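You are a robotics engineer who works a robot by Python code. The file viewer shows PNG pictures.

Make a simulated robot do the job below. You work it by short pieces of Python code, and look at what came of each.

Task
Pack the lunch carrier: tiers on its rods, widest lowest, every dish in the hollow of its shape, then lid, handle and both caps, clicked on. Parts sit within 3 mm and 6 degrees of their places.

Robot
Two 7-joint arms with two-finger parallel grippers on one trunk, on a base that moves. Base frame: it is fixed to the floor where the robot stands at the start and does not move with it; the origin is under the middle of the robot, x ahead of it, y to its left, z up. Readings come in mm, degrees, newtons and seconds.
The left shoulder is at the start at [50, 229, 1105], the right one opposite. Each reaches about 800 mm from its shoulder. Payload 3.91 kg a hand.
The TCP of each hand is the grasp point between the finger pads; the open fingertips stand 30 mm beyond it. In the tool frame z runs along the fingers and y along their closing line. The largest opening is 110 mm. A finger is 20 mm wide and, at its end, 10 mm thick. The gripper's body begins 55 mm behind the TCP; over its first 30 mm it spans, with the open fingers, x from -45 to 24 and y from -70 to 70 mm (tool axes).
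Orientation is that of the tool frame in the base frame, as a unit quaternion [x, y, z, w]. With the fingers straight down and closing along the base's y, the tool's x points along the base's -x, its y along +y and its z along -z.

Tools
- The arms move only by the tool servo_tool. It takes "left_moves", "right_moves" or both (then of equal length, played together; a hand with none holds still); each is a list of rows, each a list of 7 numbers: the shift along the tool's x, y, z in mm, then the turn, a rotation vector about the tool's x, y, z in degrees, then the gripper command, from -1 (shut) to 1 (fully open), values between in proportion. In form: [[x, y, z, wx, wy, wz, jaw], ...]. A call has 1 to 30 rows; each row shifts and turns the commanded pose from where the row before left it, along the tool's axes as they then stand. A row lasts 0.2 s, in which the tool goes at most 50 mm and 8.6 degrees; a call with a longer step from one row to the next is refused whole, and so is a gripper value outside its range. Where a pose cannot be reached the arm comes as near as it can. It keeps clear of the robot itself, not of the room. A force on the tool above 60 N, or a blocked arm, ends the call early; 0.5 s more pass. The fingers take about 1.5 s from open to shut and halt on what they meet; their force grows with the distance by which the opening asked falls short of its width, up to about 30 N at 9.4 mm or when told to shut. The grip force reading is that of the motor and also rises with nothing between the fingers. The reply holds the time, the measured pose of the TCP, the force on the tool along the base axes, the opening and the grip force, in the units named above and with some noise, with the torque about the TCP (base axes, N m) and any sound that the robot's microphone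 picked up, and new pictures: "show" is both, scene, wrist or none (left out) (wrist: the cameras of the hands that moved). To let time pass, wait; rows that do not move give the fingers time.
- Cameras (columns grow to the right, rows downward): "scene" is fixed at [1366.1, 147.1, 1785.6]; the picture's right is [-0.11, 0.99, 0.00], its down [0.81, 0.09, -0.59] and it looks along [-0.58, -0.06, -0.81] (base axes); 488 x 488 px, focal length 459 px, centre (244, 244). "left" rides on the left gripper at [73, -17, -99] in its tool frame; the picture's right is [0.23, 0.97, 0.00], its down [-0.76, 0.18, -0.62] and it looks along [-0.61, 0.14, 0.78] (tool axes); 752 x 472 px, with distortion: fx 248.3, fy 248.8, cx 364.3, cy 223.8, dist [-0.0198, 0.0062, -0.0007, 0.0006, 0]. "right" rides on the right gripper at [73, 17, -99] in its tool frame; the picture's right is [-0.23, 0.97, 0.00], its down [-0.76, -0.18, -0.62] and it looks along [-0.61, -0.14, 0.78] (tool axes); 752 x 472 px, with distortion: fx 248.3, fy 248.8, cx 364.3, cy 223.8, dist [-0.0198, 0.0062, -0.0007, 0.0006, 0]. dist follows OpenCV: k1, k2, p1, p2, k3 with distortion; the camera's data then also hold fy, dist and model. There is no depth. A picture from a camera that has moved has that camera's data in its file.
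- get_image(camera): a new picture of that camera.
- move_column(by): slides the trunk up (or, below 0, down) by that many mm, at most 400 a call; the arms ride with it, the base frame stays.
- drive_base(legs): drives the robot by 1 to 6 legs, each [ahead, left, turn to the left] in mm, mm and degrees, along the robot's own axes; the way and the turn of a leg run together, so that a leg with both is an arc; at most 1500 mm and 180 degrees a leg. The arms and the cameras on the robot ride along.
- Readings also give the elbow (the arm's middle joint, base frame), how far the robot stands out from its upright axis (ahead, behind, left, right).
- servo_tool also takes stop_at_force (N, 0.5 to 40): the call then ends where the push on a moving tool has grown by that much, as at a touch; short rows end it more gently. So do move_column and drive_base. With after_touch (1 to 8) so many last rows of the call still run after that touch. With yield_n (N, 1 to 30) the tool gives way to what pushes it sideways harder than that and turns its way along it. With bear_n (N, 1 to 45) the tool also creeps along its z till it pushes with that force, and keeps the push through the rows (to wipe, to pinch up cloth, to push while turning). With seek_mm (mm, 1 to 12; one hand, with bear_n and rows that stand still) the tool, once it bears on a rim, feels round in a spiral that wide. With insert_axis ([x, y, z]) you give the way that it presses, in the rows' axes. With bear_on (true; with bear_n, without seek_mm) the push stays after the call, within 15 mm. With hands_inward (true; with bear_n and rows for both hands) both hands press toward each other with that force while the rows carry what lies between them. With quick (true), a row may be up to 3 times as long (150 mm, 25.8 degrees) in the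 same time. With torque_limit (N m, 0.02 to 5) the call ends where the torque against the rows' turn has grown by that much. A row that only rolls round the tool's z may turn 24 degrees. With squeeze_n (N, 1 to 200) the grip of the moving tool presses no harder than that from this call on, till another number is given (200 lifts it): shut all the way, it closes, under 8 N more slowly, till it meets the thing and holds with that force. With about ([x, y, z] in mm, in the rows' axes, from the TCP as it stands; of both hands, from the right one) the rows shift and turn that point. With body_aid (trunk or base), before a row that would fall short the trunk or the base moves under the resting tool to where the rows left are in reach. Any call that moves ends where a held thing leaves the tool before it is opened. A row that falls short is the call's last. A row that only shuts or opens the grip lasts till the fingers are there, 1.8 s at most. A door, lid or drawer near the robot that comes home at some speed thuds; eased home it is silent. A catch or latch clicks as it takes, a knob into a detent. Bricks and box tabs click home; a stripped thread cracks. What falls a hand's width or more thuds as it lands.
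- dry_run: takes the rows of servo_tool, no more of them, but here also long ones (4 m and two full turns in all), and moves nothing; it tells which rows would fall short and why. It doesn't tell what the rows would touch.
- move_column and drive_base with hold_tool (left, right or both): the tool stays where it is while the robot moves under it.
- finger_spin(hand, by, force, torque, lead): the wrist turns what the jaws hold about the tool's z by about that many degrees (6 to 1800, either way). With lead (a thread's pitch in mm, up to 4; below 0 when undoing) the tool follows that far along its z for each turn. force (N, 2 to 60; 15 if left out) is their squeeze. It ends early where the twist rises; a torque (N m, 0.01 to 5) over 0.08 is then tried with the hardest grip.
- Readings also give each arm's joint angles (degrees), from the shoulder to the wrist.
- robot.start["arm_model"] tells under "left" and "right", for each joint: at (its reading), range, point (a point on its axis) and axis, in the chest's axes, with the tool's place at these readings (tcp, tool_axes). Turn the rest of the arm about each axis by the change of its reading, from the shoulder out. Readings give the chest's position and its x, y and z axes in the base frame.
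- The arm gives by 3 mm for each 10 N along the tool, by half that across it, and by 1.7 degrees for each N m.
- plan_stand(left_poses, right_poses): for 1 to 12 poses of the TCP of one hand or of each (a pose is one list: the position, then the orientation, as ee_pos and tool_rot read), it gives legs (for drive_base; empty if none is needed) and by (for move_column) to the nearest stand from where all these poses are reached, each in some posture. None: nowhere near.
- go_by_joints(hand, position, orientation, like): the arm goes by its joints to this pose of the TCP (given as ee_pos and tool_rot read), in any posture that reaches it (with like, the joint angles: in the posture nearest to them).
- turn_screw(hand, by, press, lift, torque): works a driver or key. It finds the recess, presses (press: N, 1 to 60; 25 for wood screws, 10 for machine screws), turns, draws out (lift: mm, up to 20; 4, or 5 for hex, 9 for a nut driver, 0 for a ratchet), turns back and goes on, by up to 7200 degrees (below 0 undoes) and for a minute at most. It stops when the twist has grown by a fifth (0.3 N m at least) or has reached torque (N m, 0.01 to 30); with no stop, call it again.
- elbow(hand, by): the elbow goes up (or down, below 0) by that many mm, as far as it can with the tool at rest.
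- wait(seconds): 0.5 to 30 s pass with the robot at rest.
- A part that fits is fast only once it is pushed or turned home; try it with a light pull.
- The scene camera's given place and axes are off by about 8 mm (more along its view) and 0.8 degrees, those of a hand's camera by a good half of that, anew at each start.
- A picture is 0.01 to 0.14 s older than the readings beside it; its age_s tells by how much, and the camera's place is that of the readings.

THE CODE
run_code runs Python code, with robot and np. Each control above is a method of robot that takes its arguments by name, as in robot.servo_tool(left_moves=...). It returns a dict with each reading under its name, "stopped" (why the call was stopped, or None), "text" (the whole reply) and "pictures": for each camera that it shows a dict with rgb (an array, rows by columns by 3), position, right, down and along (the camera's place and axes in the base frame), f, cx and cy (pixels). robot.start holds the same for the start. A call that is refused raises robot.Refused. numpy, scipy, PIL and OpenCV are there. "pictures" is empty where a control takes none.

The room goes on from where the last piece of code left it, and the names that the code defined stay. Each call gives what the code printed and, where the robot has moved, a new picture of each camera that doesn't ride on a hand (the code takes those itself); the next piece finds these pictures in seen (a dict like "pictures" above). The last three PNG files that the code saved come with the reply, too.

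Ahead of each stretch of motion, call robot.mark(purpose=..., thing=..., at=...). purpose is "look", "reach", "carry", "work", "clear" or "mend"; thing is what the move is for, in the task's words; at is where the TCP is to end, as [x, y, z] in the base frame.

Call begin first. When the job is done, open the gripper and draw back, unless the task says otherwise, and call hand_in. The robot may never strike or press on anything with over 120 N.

Request:
begin()

```text
The code runs in /workdir/runs/start0.
t: 0.0
left_ee_pos: [346.5, 231.2, 1139.8]
left_tool_rot: [-0.001, 1.0, 0.0, 0.001]
left_ft_force: [-0.1, 0.2, -0.5]
left_moment: [-0.04, -0.03, 0.02]
left_grip_width: 110.0
left_gripper_force: 0.0
left_joint angles: [-19.1, 133.1, 47.4, 112.5, 134.9, -90.9, 48.2]
left_elbow: [134.9, 442.3, 1311.2]
right_ee_pos: [409.8, -70.4, 1071.3]
right_tool_rot: [0.0, 1.0, 0.0, 0.0]
right_ft_force: [0.1, -0.2, 0.0]
right_moment: [0.0, 0.0, 0.0]
right_grip_width: 109.7
right_gripper_force: 0.1
right_joint angles: [94.3, 23.1, -66.2, 99.7, -81.2, 114.3, -100.6]
right_elbow: [341.4, -333.7, 1136.9]
trunk travel left (down, up): [-325.0, 178.0]
robot x, y, heading: [-0.5, 0.5, -0.3]
stands out: [456.0, 295.0, 518.0, 400.0]
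chest position: [-0.1, 0.6, 1104.9]
chest axes: [[1.0, 0.0, 0.0], [0.0, 1.0, 0.0], [0.0, 0.0, 1.0]]
at 0 s; pictures: scene
```

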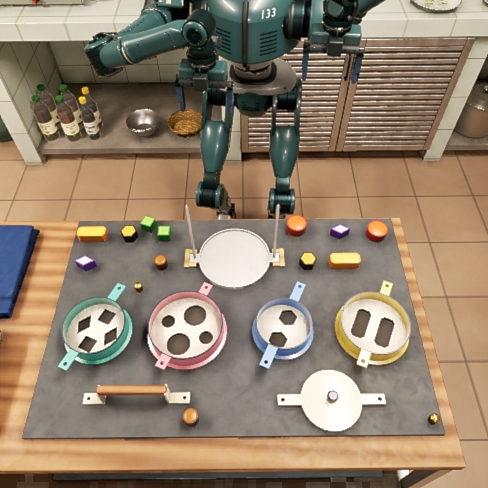

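```python
from PIL import Image
import json
print(robot.start.keys())
print(robot.start['text'])
print(robot.start['arm_model'])
p=robot.start['pictures']
for k,v in p.items():
    print(k,{a:b for a,b in v.items() if a!='rgb'})
im=Image.fromarray(p['scene']['rgb'])
im.crop((0,180,488,480)).resize((1952,1200),Image.LANCZOS).save('s.png')
for c in ['left','right']:
    r=robot.get_image(camera=c)
    print(r['text'])
    pp=r['pictures'][c]
    print({a:b for a,b in pp.items() if a!='rgb'})
    Image.fromarray(pp['rgb']).resize((1504,944),Image.LANCZOS).save(c+'.png')
```

```text
dict_keys(['stopped', 'text', 't', 'left_ee_pos', 'left_tool_rot', 'left_ft_force', 'left_moment', 'left_grip_width', 'left_gripper_force', 'left_joint angles', 'left_elbow', 'right_ee_pos', 'right_tool_rot', 'right_ft_force', 'right_moment', 'right_grip_width', 'right_gripper_force', 'right_joint angles', 'right_elbow', 'trunk travel left (down, up)', 'robot x, y, heading', 'stands out', 'chest position', 'chest axes', 'pictures', 'arm_model'])
t: 0.0
left_ee_pos: [346.5, 231.2, 1139.8]
left_tool_rot: [-0.001, 1.0, 0.0, 0.001]
left_ft_force: [-0.1, 0.2, -0.5]
left_moment: [-0.04, -0.03, 0.02]
left_grip_width: 110.0
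left_gripper_force: 0.0
left_joint angles: [-19.1, 133.1, 47.4, 112.5, 134.9, -90.9, 48.2]
left_elbow: [134.9, 442.3, 1311.2]
right_ee_pos: [409.8, -70.4, 1071.3]
right_tool_rot: [0.0, 1.0, 0.0, 0.0]
right_ft_force: [0.1, -0.2, 0.0]
right_moment: [0.0, 0.0, 0.0]
right_grip_width: 109.7
right_gripper_force: 0.1
right_joint angles: [94.3, 23.1, -66.2, 99.7, -81.2, 114.3, -100.6]
right_elbow: [341.4, -333.7, 1136.9]
trunk travel left (down, up): [-325.0, 178.0]
robot x, y, heading: [-0.5, 0.5, -0.3]
stands out: [456.0, 295.0, 518.0, 400.0]
chest position: [-0.1, 0.6, 1104.9]
chest axes: [[1.0, 0.0, 0.0], [0.0, 1.0, 0.0], [0.0, 0.0, 1.0]]
{'left': {'at': [-19.08, 133.13, 47.36, 112.5, 134.91, -90.93, 48.17], 'range': [[-66.0, 170.0], [-23.0, 147.0], [-147.0, 147.0], [2.0, 144.0], [-164.0, 164.0], [-115.0, 115.0], [-172.0, 172.0]], 'point': [[50.0, 164.6, 0.0], [50.0, 229.0, 0.0], [70.8, 296.9, 60.1], [135.6, 445.2, 206.0], [210.1, 383.4, 221.8], [346.4, 231.6, 225.2], [346.4, 231.6, 170.2]], 'axis': [[0.0, -1.0, 0.0], [0.945, 0.0, -0.3269], [-0.2235, -0.7298, -0.6461], [0.5336, 0.4631, -0.7077], [-0.668, 0.7439, -0.0169], [-0.744, -0.6681, -0.0006], [-0.0009, 0.0001, 1.0]], 'slides': [False, False, False, False, False, False, False], 'tcp': [346.6, 231.6, 35.2], 'tool_axes': [[-1.0, -0.0016, -0.0009], [-0.0016, 1.0, -0.0002], [0.0009, -0.0001, -1.0]]}, 'right': {'at': [94.28, 23.11, -66.21, 99.73, -81.16, 114.29, -100.64], 'range': [[-66.0, 170.0], [-23.0, 147.0], [-147.0, 147.0], [2.0, 144.0], [-164.0, 164.0], [-115.0, 115.0], [-172.0, 172.0]], 'point': [[50.0, -164.6, 0.0], [50.0, -229.0, 0.0], [135.3, -265.5, 6.4], [340.9, -333.9, 29.8], [376.2, -252.7, 72.1], [410.6, -70.0, 156.0], [410.6, -70.0, 101.0]], 'axis': [[0.0, -1.0, 0.0], [0.0746, 0.0, -0.9972], [0.9172, -0.3925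, 0.0686], [-0.2261, -0.371, 0.9007], [0.1684, 0.8958, 0.4112], [-0.9828, 0.1848, 0.0], [0.0, -0.0001, -1.0]], 'slides': [False, False, False, False, False, False, False], 'tcp': [410.6, -70.0, -34.0], 'tool_axes': [[-1.0, 0.0, 0.0], [0.0, 1.0, -0.0001], [0.0, -0.0001, -1.0]]}}
scene {'position': array([1366.1,  147.1, 1785.6]), 'right': array([-0.1066,  0.9943,  0.    ]), 'down': array([ 0.805 ,  0.0863, -0.5869]), 'along': array([-0.5836, -0.0625, -0.8096]), 'f': 459.3, 'cx': 244.0, 'cy': 244.0, 'age_s': 0.09}
right {'position': array([ 336.5,  -52. , 1168.7]), 'right': array([ 2.270e-01,  9.739e-01, -9.000e-04]), 'down': array([ 0.7628, -0.1772,  0.6219]), 'along': array([ 0.6056, -0.1418, -0.783 ]), 'f': 248.3, 'cx': 364.3, 'cy': 223.8, 'fy': 248.8, 'dist': array([-0.0198,  0.0062, -0.0007,  0.0006,  0.    ]), 'model': 'radial', 'age_s': 0.023}
left {'position': array([ 272.4,  213.8, 1239.5]), 'right': array([-0.2282,  0.9736,  0.0016]), 'down': array([0.7609, 0.1773, 0.6242]), 'along': array([ 0.6075,  0.1437, -0.7813]), 'f': 248.3, 'cx': 364.3, 'cy': 223.8, 'fy': 248.8, 'dist': array([-0.0198,  0.0062, -0.0007,  0.0006,  0.    ]), 'model': 'radial', 'age_s': 0.036}
taken
{'position': array([ 272.4,  213.8, 1239.5]), 'right': array([-0.2282,  0.9736,  0.0016]), 'down': array([0.7609, 0.1773, 0.6242]), 'along': array([ 0.6075,  0.1437, -0.7813]), 'f': 248.3, 'cx': 364.3, 'cy': 223.8, 'fy': 248.8, 'dist': array([-0.0198,  0.0062, -0.0007,  0.0006,  0.    ]), 'model': 'radial', 'age_s': 0.036}
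taken
{'position': array([ 336.5,  -52. , 1168.7]), 'right': array([ 2.270e-01,  9.739e-01, -9.000e-04]), 'down': array([ 0.7628, -0.1772,  0.6219]), 'along': array([ 0.6056, -0.1418, -0.783 ]), 'f': 248.3, 'cx': 364.3, 'cy': 223.8, 'fy': 248.8, 'dist': array([-0.0198,  0.0062, -0.0007,  0.0006,  0.    ]), 'model': 'radial', 'age_s': 0.023}
at 0 s; pictures: s.png, left.png, right.png
```

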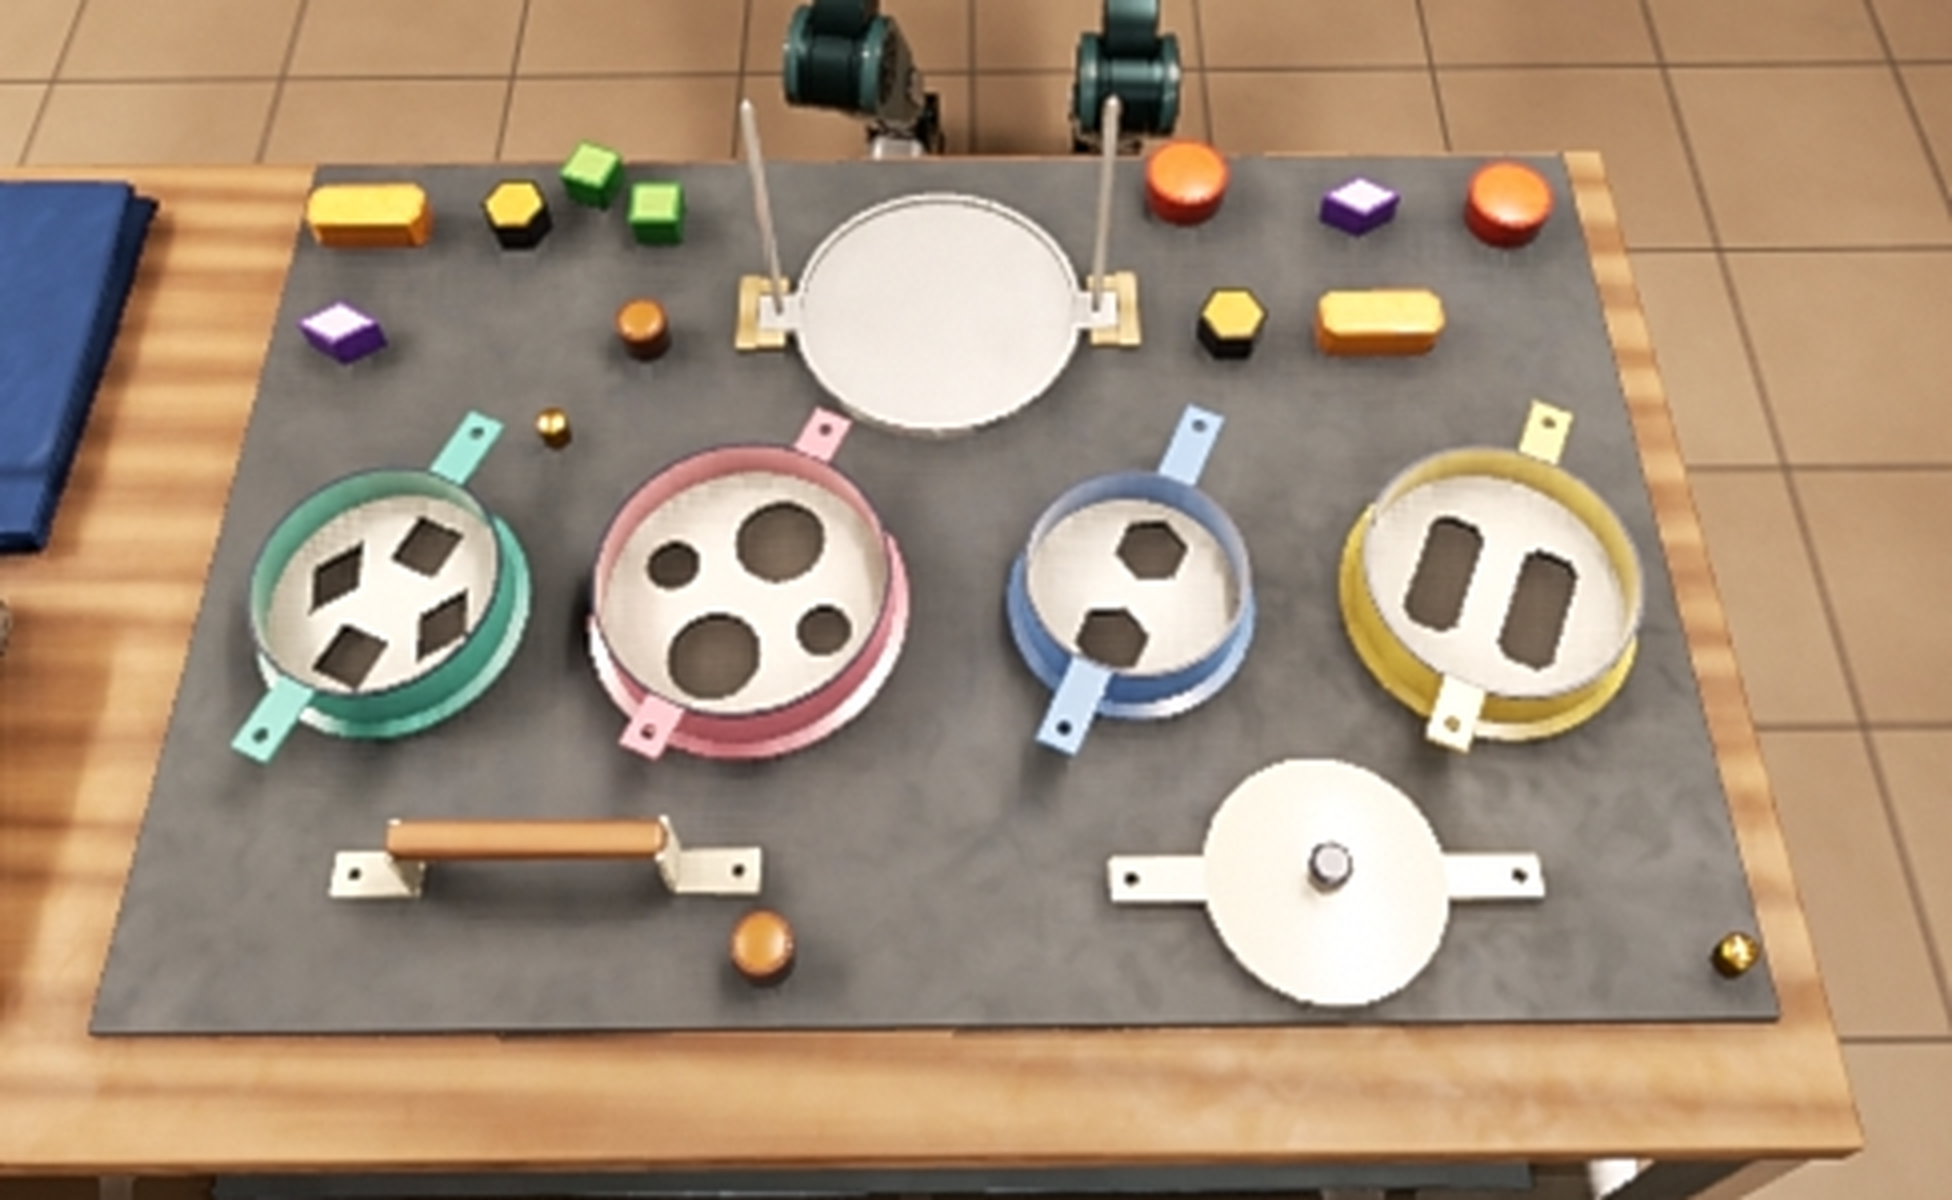

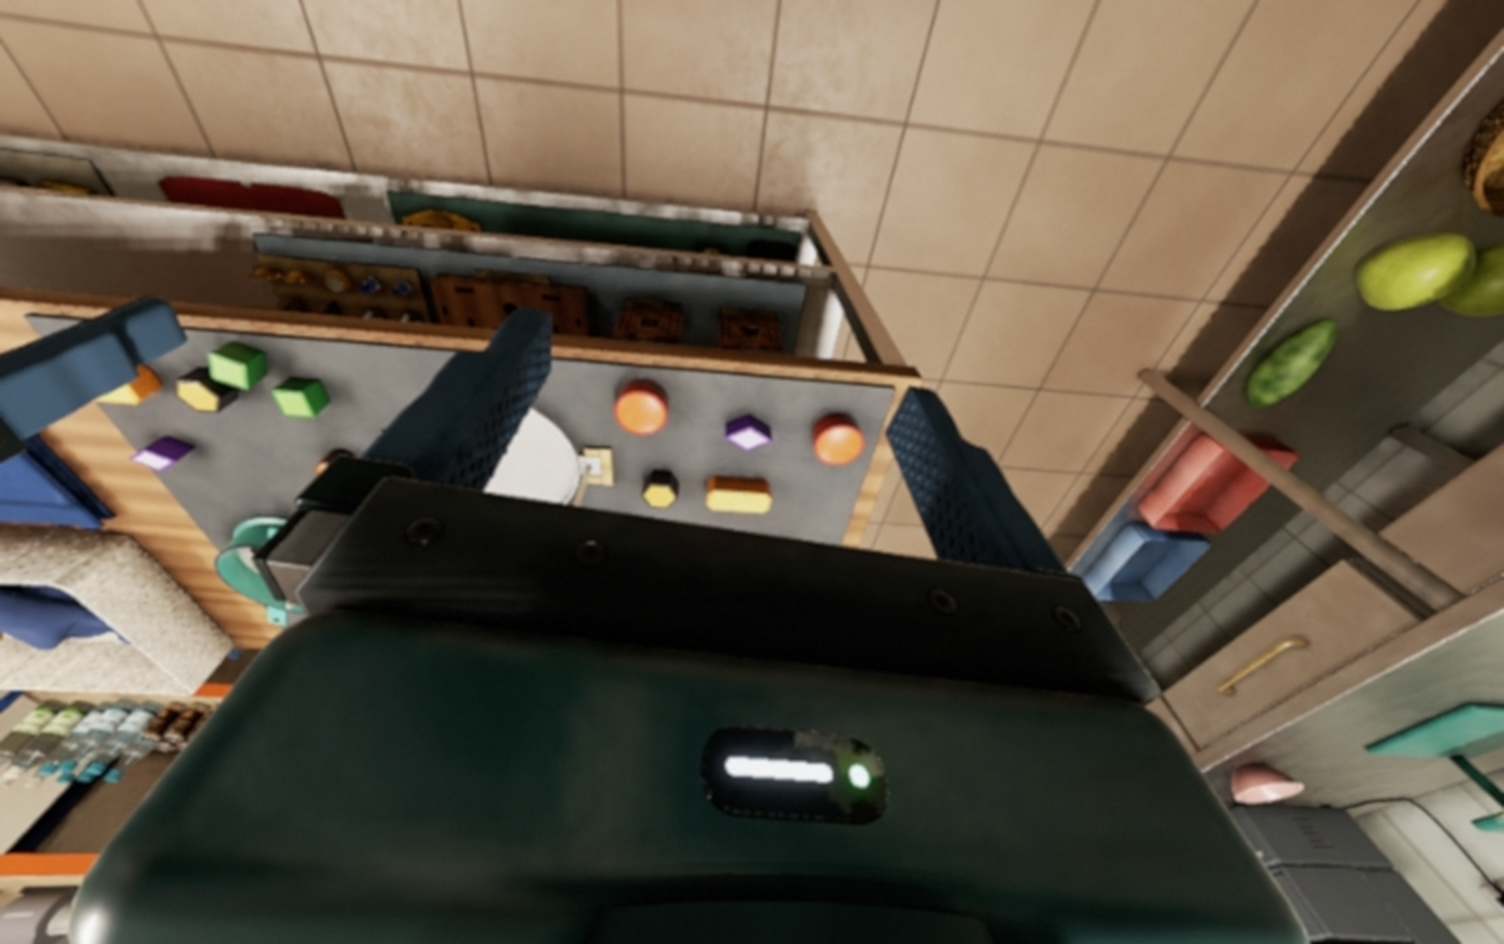

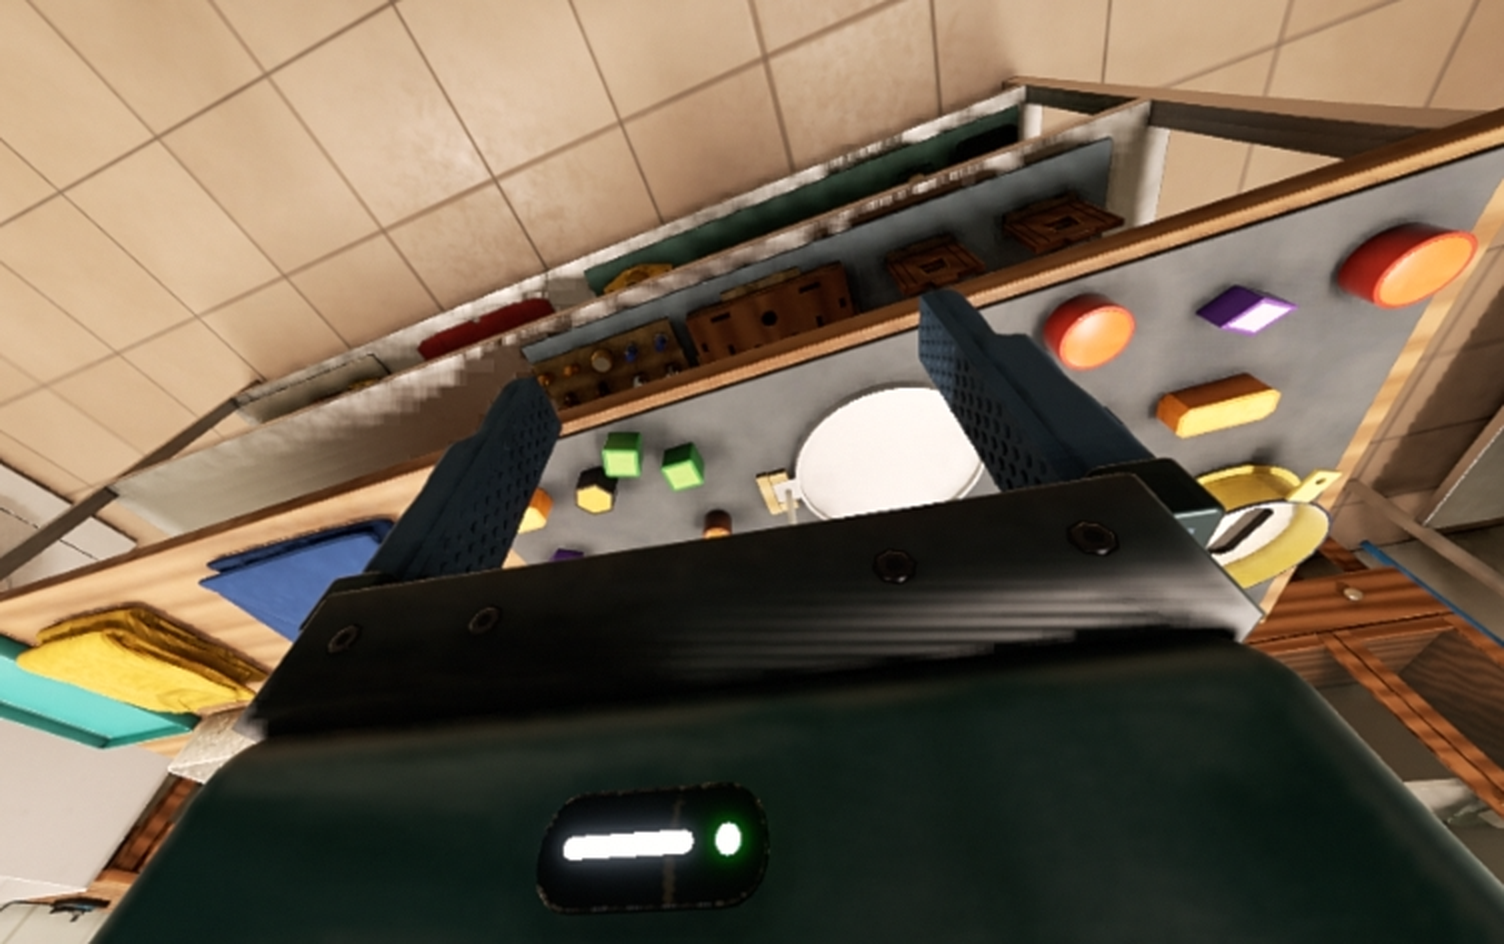

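```python
import cv2, time
from scipy.spatial.transform import Rotation as Rot
from scipy.optimize import least_squares
def grab(cam,n=6):
    ims=[];ps=[]
    for i in range(n):
        r=robot.get_image(camera=cam); p=r['pictures'][cam]; ims.append(p['rgb'].astype(np.float32)); ps.append(p)
    q=dict(ps[-1]); q['rgb']=np.mean(ims,0); q['cam']=cam
    for k in ['position','right','down','along']:
        q[k]=np.mean([p[k] for p in ps],0)
    q['std']=np.std(ims,0).mean()
    q['keys']=list(r.keys())
    return q
S0=grab('scene',16); L0=grab('left',8); R0=grab('right',8)
print(S0['std'],L0['std'],R0['std'],S0['keys'])
def crop(p,box,s,name,grid=None,marks=None):
    x0,y0,x1,y1=box
    a=np.clip(p['rgb'],0,255).astype(np.float32)
    M=np.array([[s,0,(0.5-x0)*s-0.5],[0,s,(0.5-y0)*s-0.5]],np.float32)
    b=cv2.warpAffine(a,M,(int((x1-x0)*s),int((y1-y0)*s)),flags=cv2.INTER_LANCZOS4)
    b=np.clip(b,0,255).astype(np.uint8).copy()
    if grid:
        for x in range(int(np.ceil(x0/grid))*grid,x1,grid):
            X=int((x+0.5-x0)*s); cv2.line(b,(X,0),(X,10),(255,255,0),1); cv2.putText(b,str(x),(X+2,22),0,0.45,(255,255,0),1)
        for y in range(int(np.ceil(y0/grid))*grid,y1,grid):
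            Y=int((y+0.5-y0)*s); cv2.line(b,(0,Y),(10,Y),(255,255,0),1); cv2.putText(b,str(y),(12,Y+4),0,0.45,(255,255,0),1)
    if marks is not None:
        for m in marks:
            m=np.atleast_2d(m); pts=((m+0.5-np.array([x0,y0]))*s-0.5)
            if len(pts)==1: cv2.drawMarker(b,tuple(int(round(v)) for v in pts[0]),(255,0,255),cv2.MARKER_CROSS,9,1)
            else: cv2.polylines(b,[np.round(pts*16).astype(np.int32)],False,(255,0,255),1,cv2.LINE_AA,4)
    if name: Image.fromarray(b).save(name)
    return b
crop(S0,(50,195,250,385),8,'a.png',10); crop(S0,(230,195,430,385),8,'b.png',10); crop(S0,(60,360,460,450),4.5,'c.png',10)
```

```text
0.7336684 5.859256 5.06116 ['stopped', 'text', 'taken', 'pictures']
at 0 s; pictures: a.png, b.png, c.png
```

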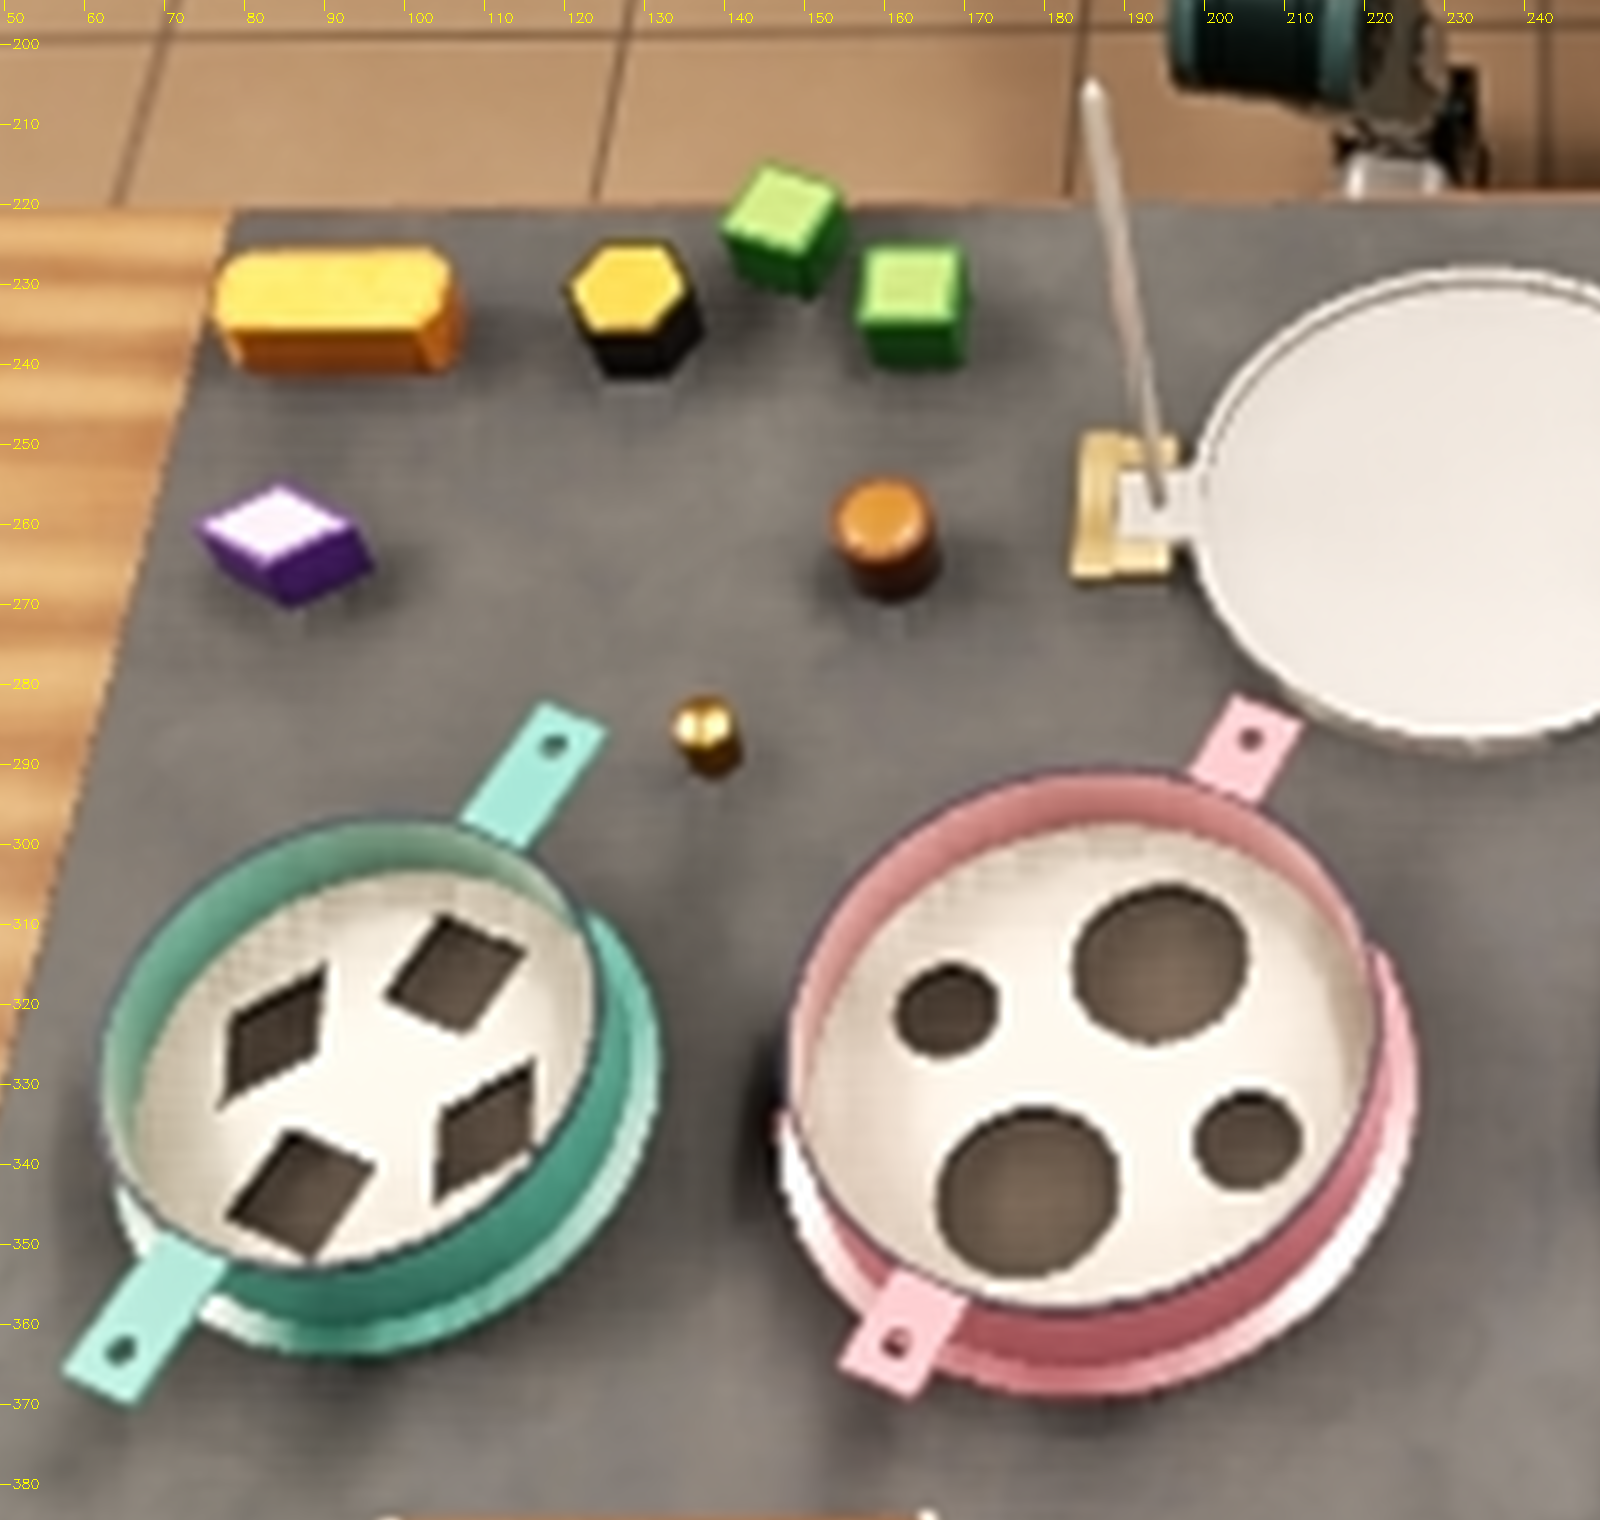

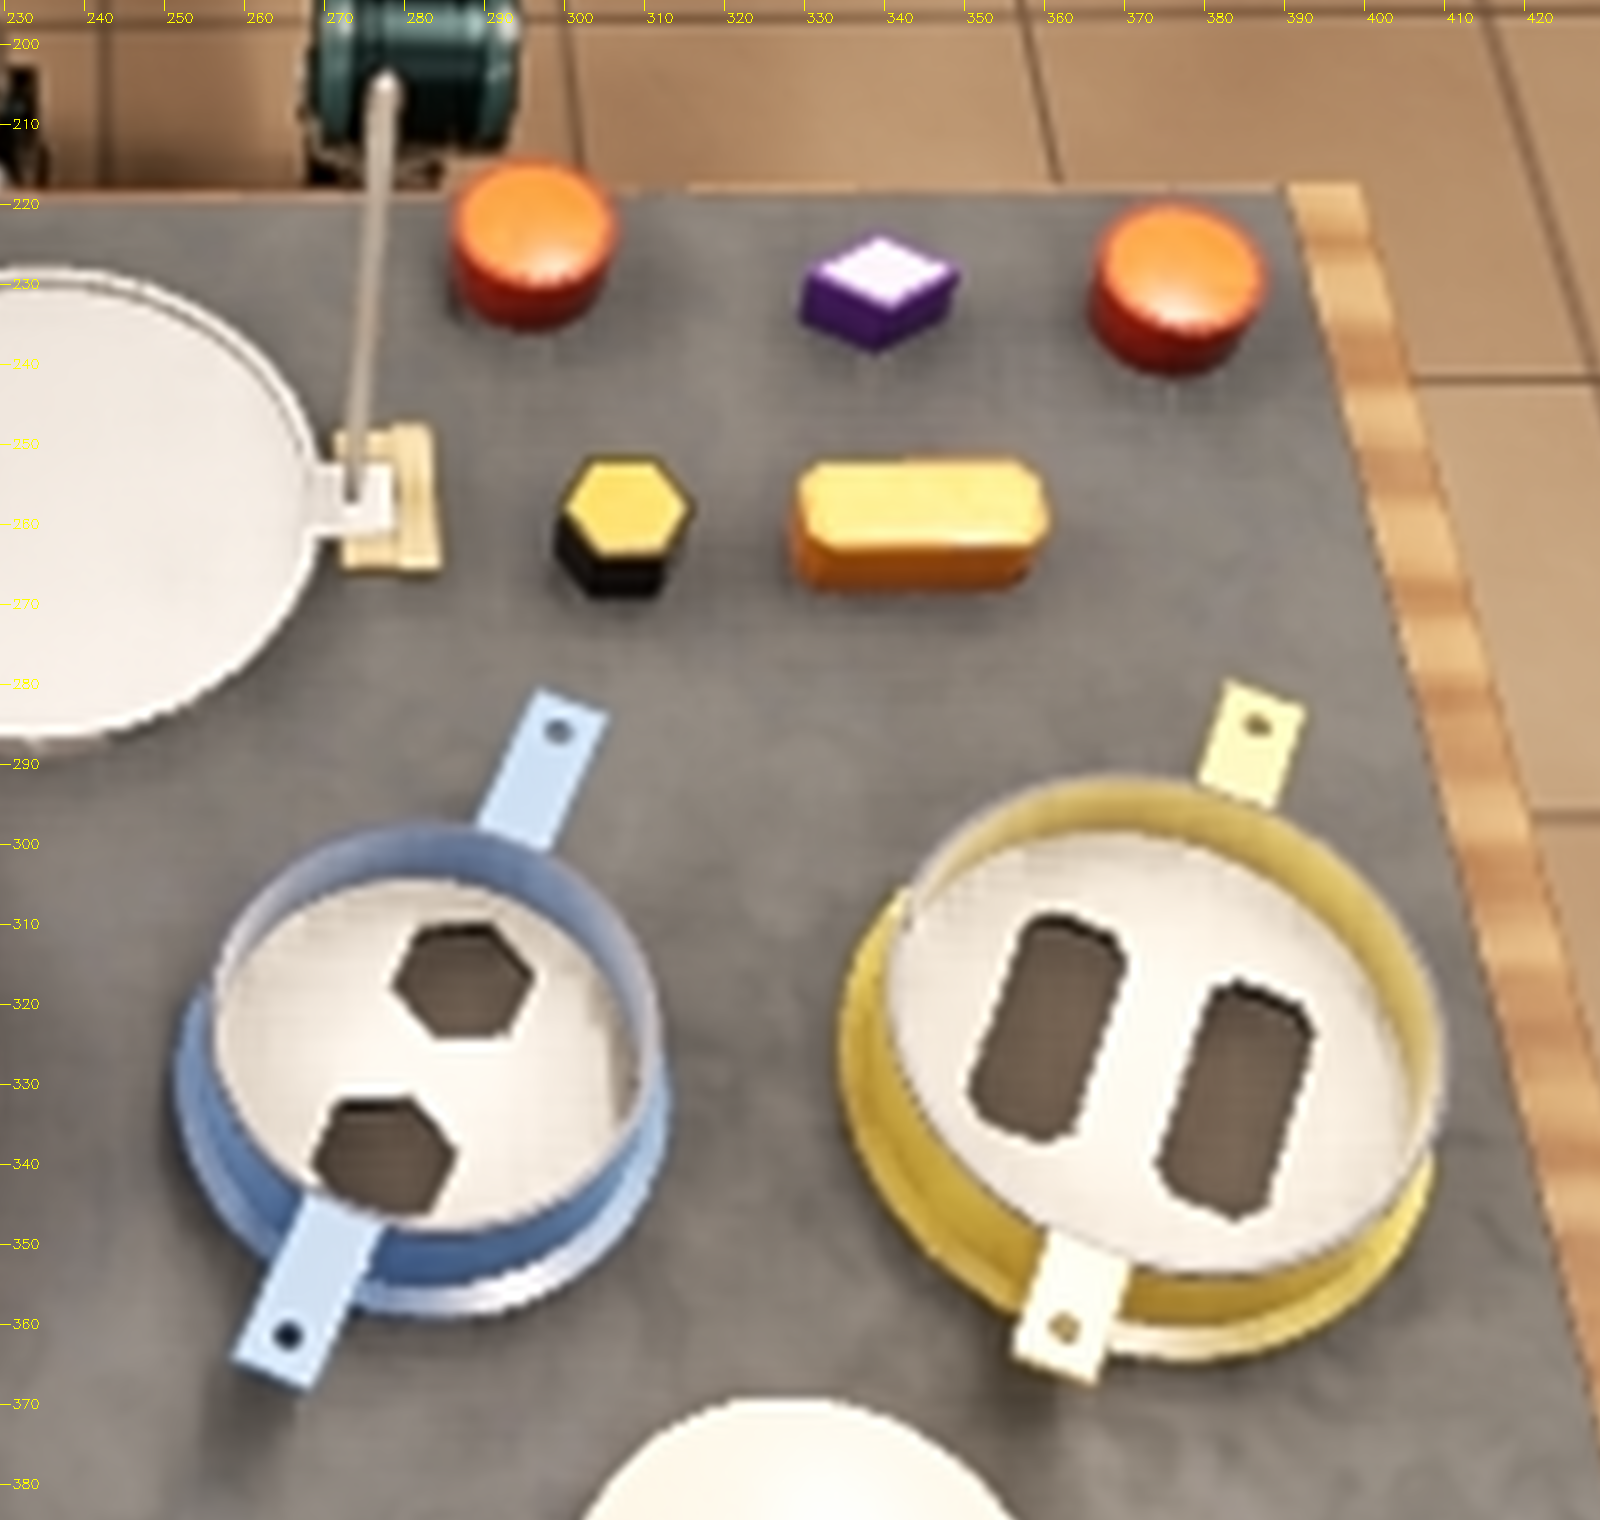

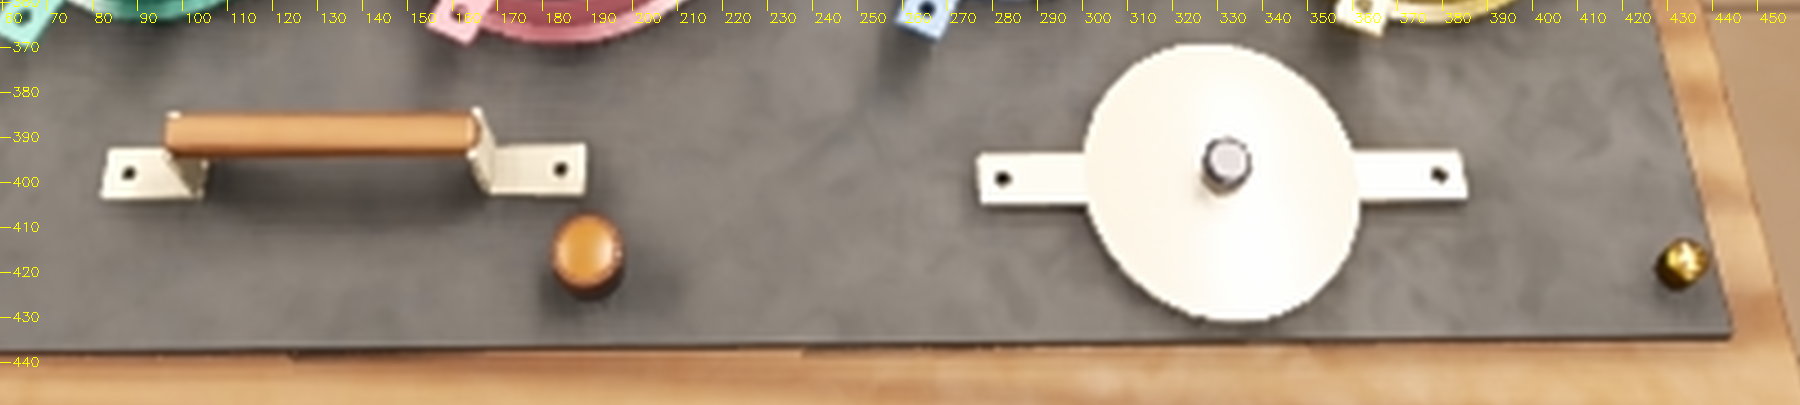

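```python
crop(L0,(280,170,480,280),8,'a.png',10); crop(L0,(0,140,200,260),8,'b.png',10); crop(R0,(490,50,752,310),6,'c.png',10)
```

```text
at 0 s; pictures: a.png, b.png, c.png
```

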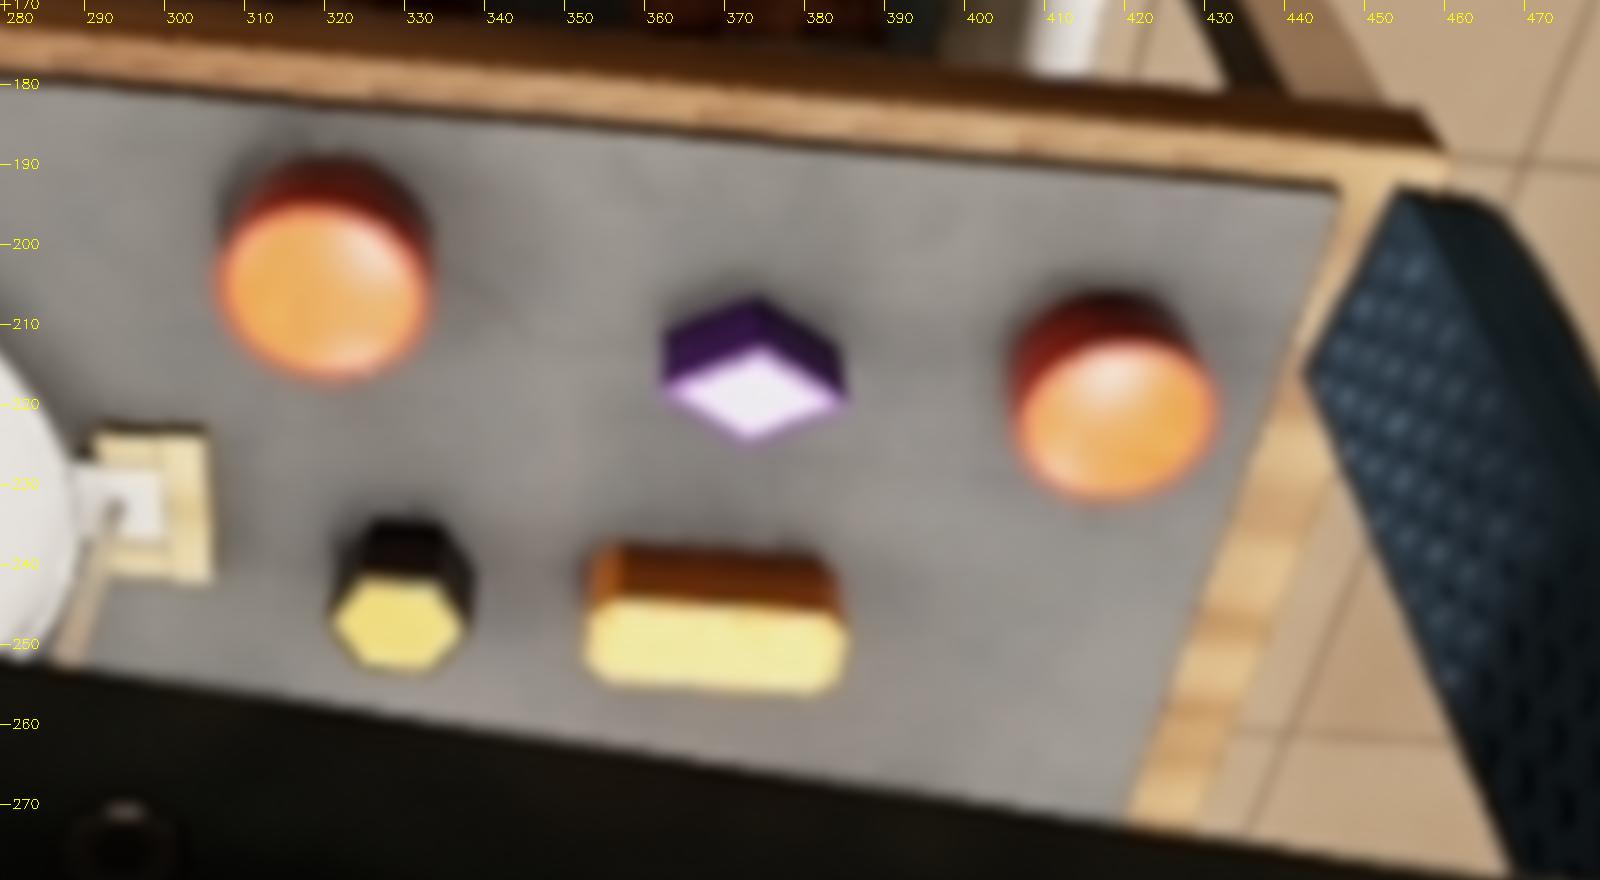

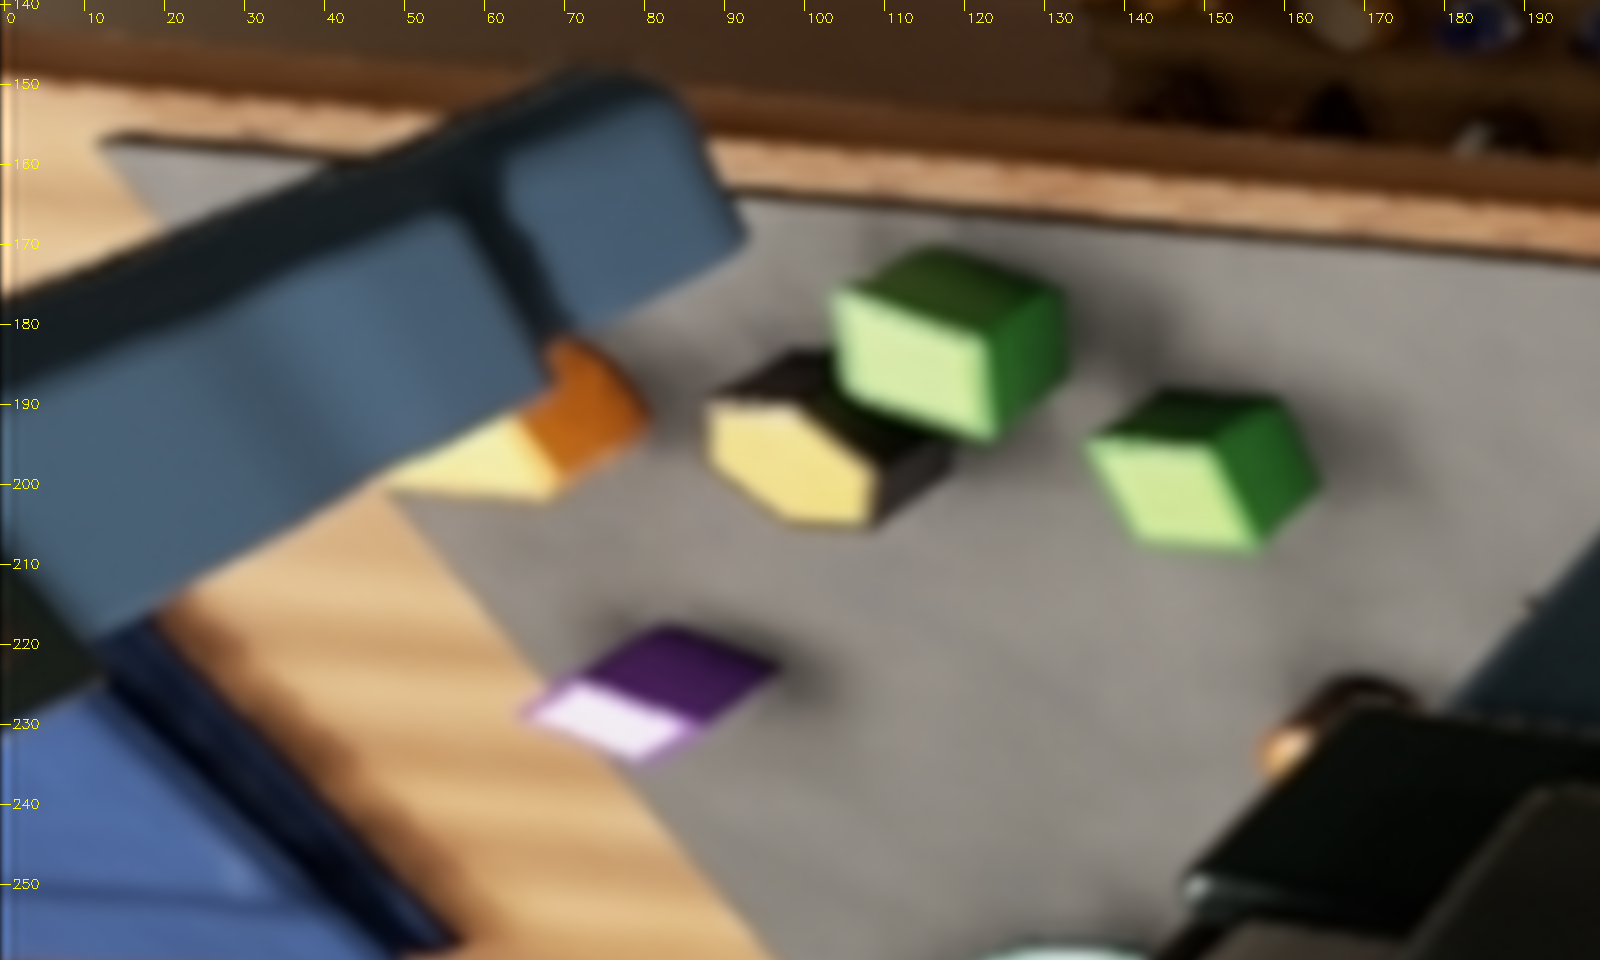

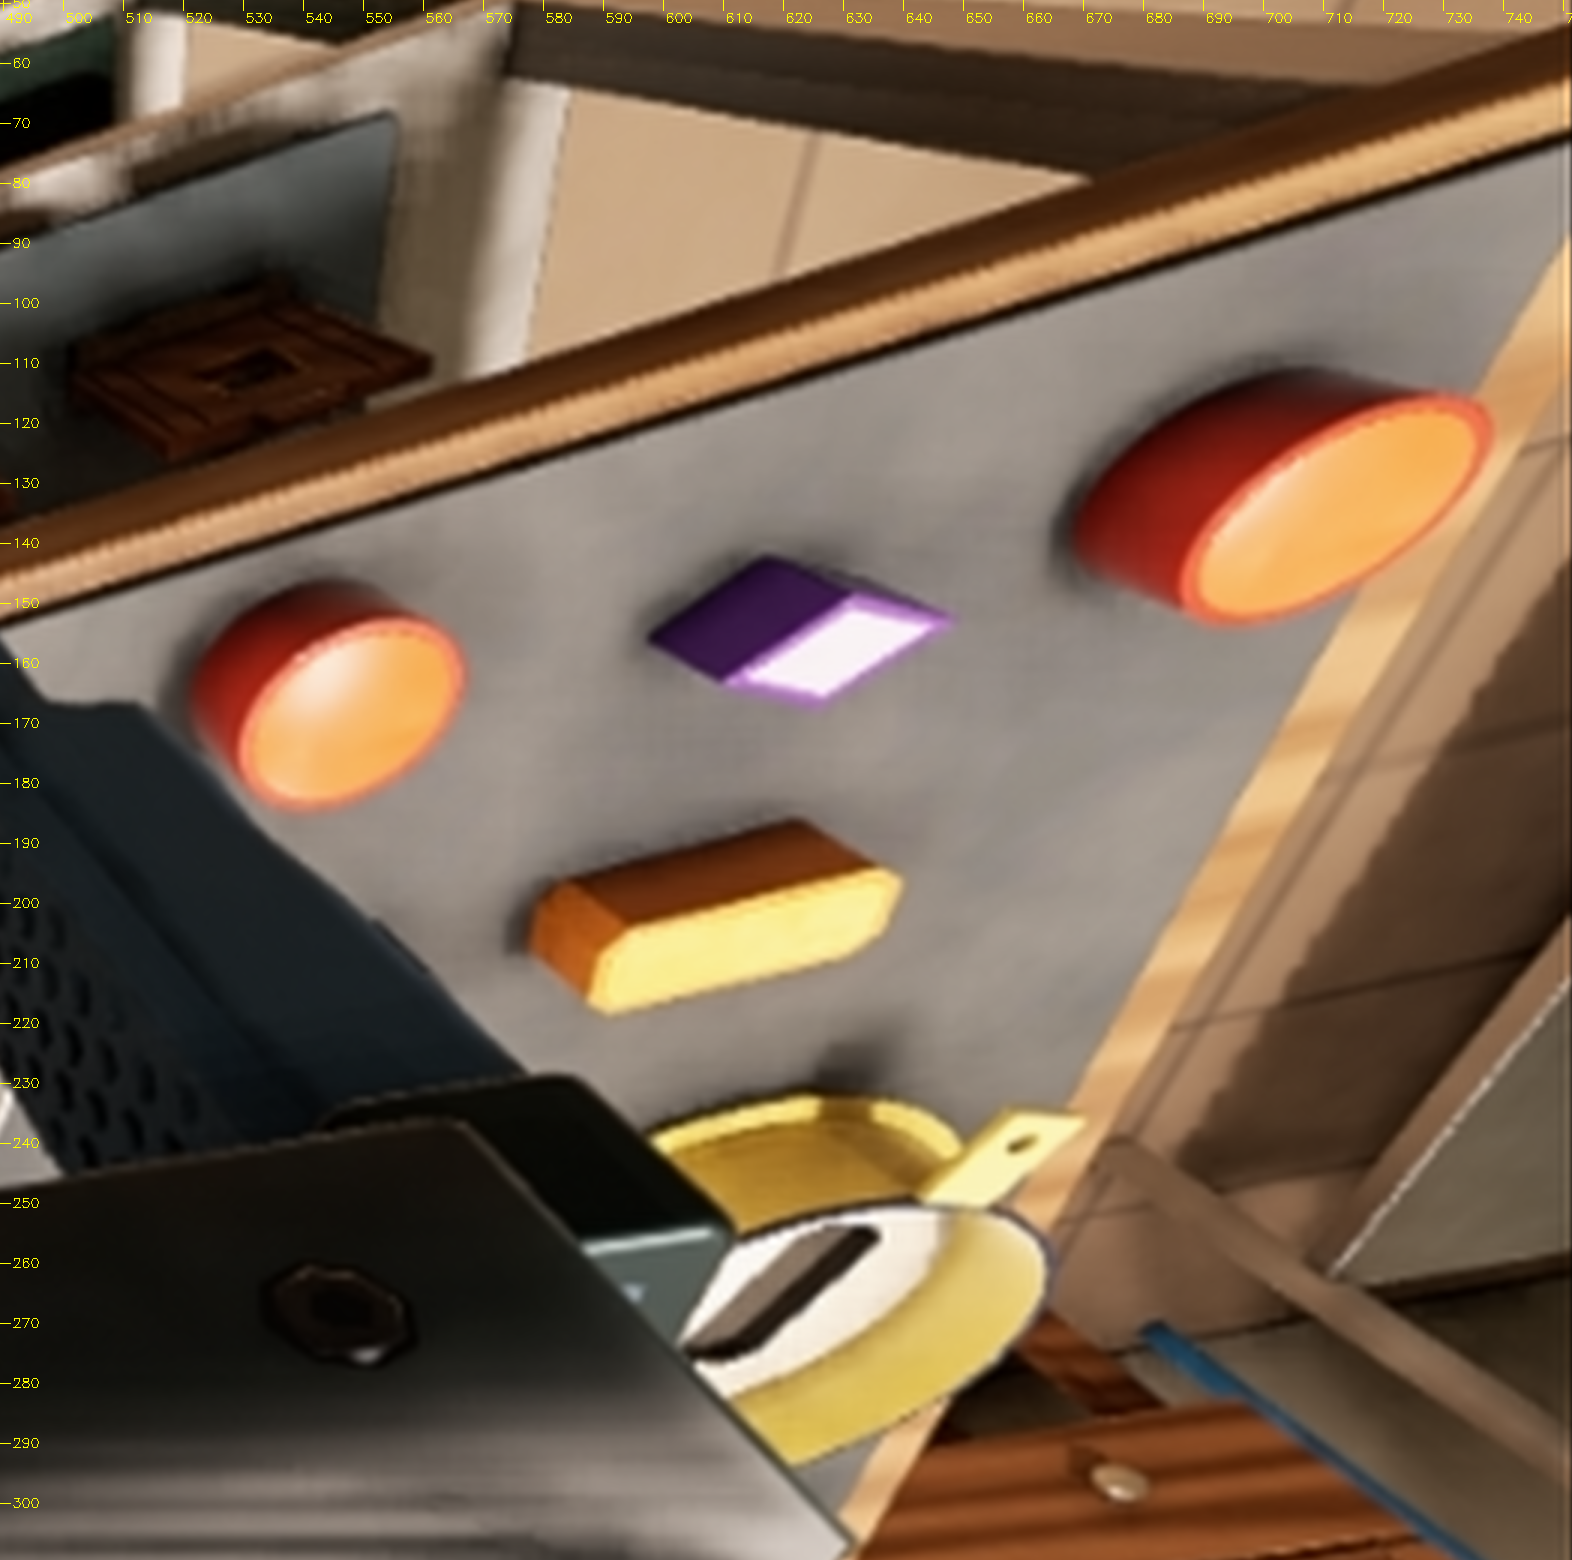

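```python
crop(R0,(250,180,510,290),7,'a.png',10)
```

```text
at 0 s; pictures: a.png
```

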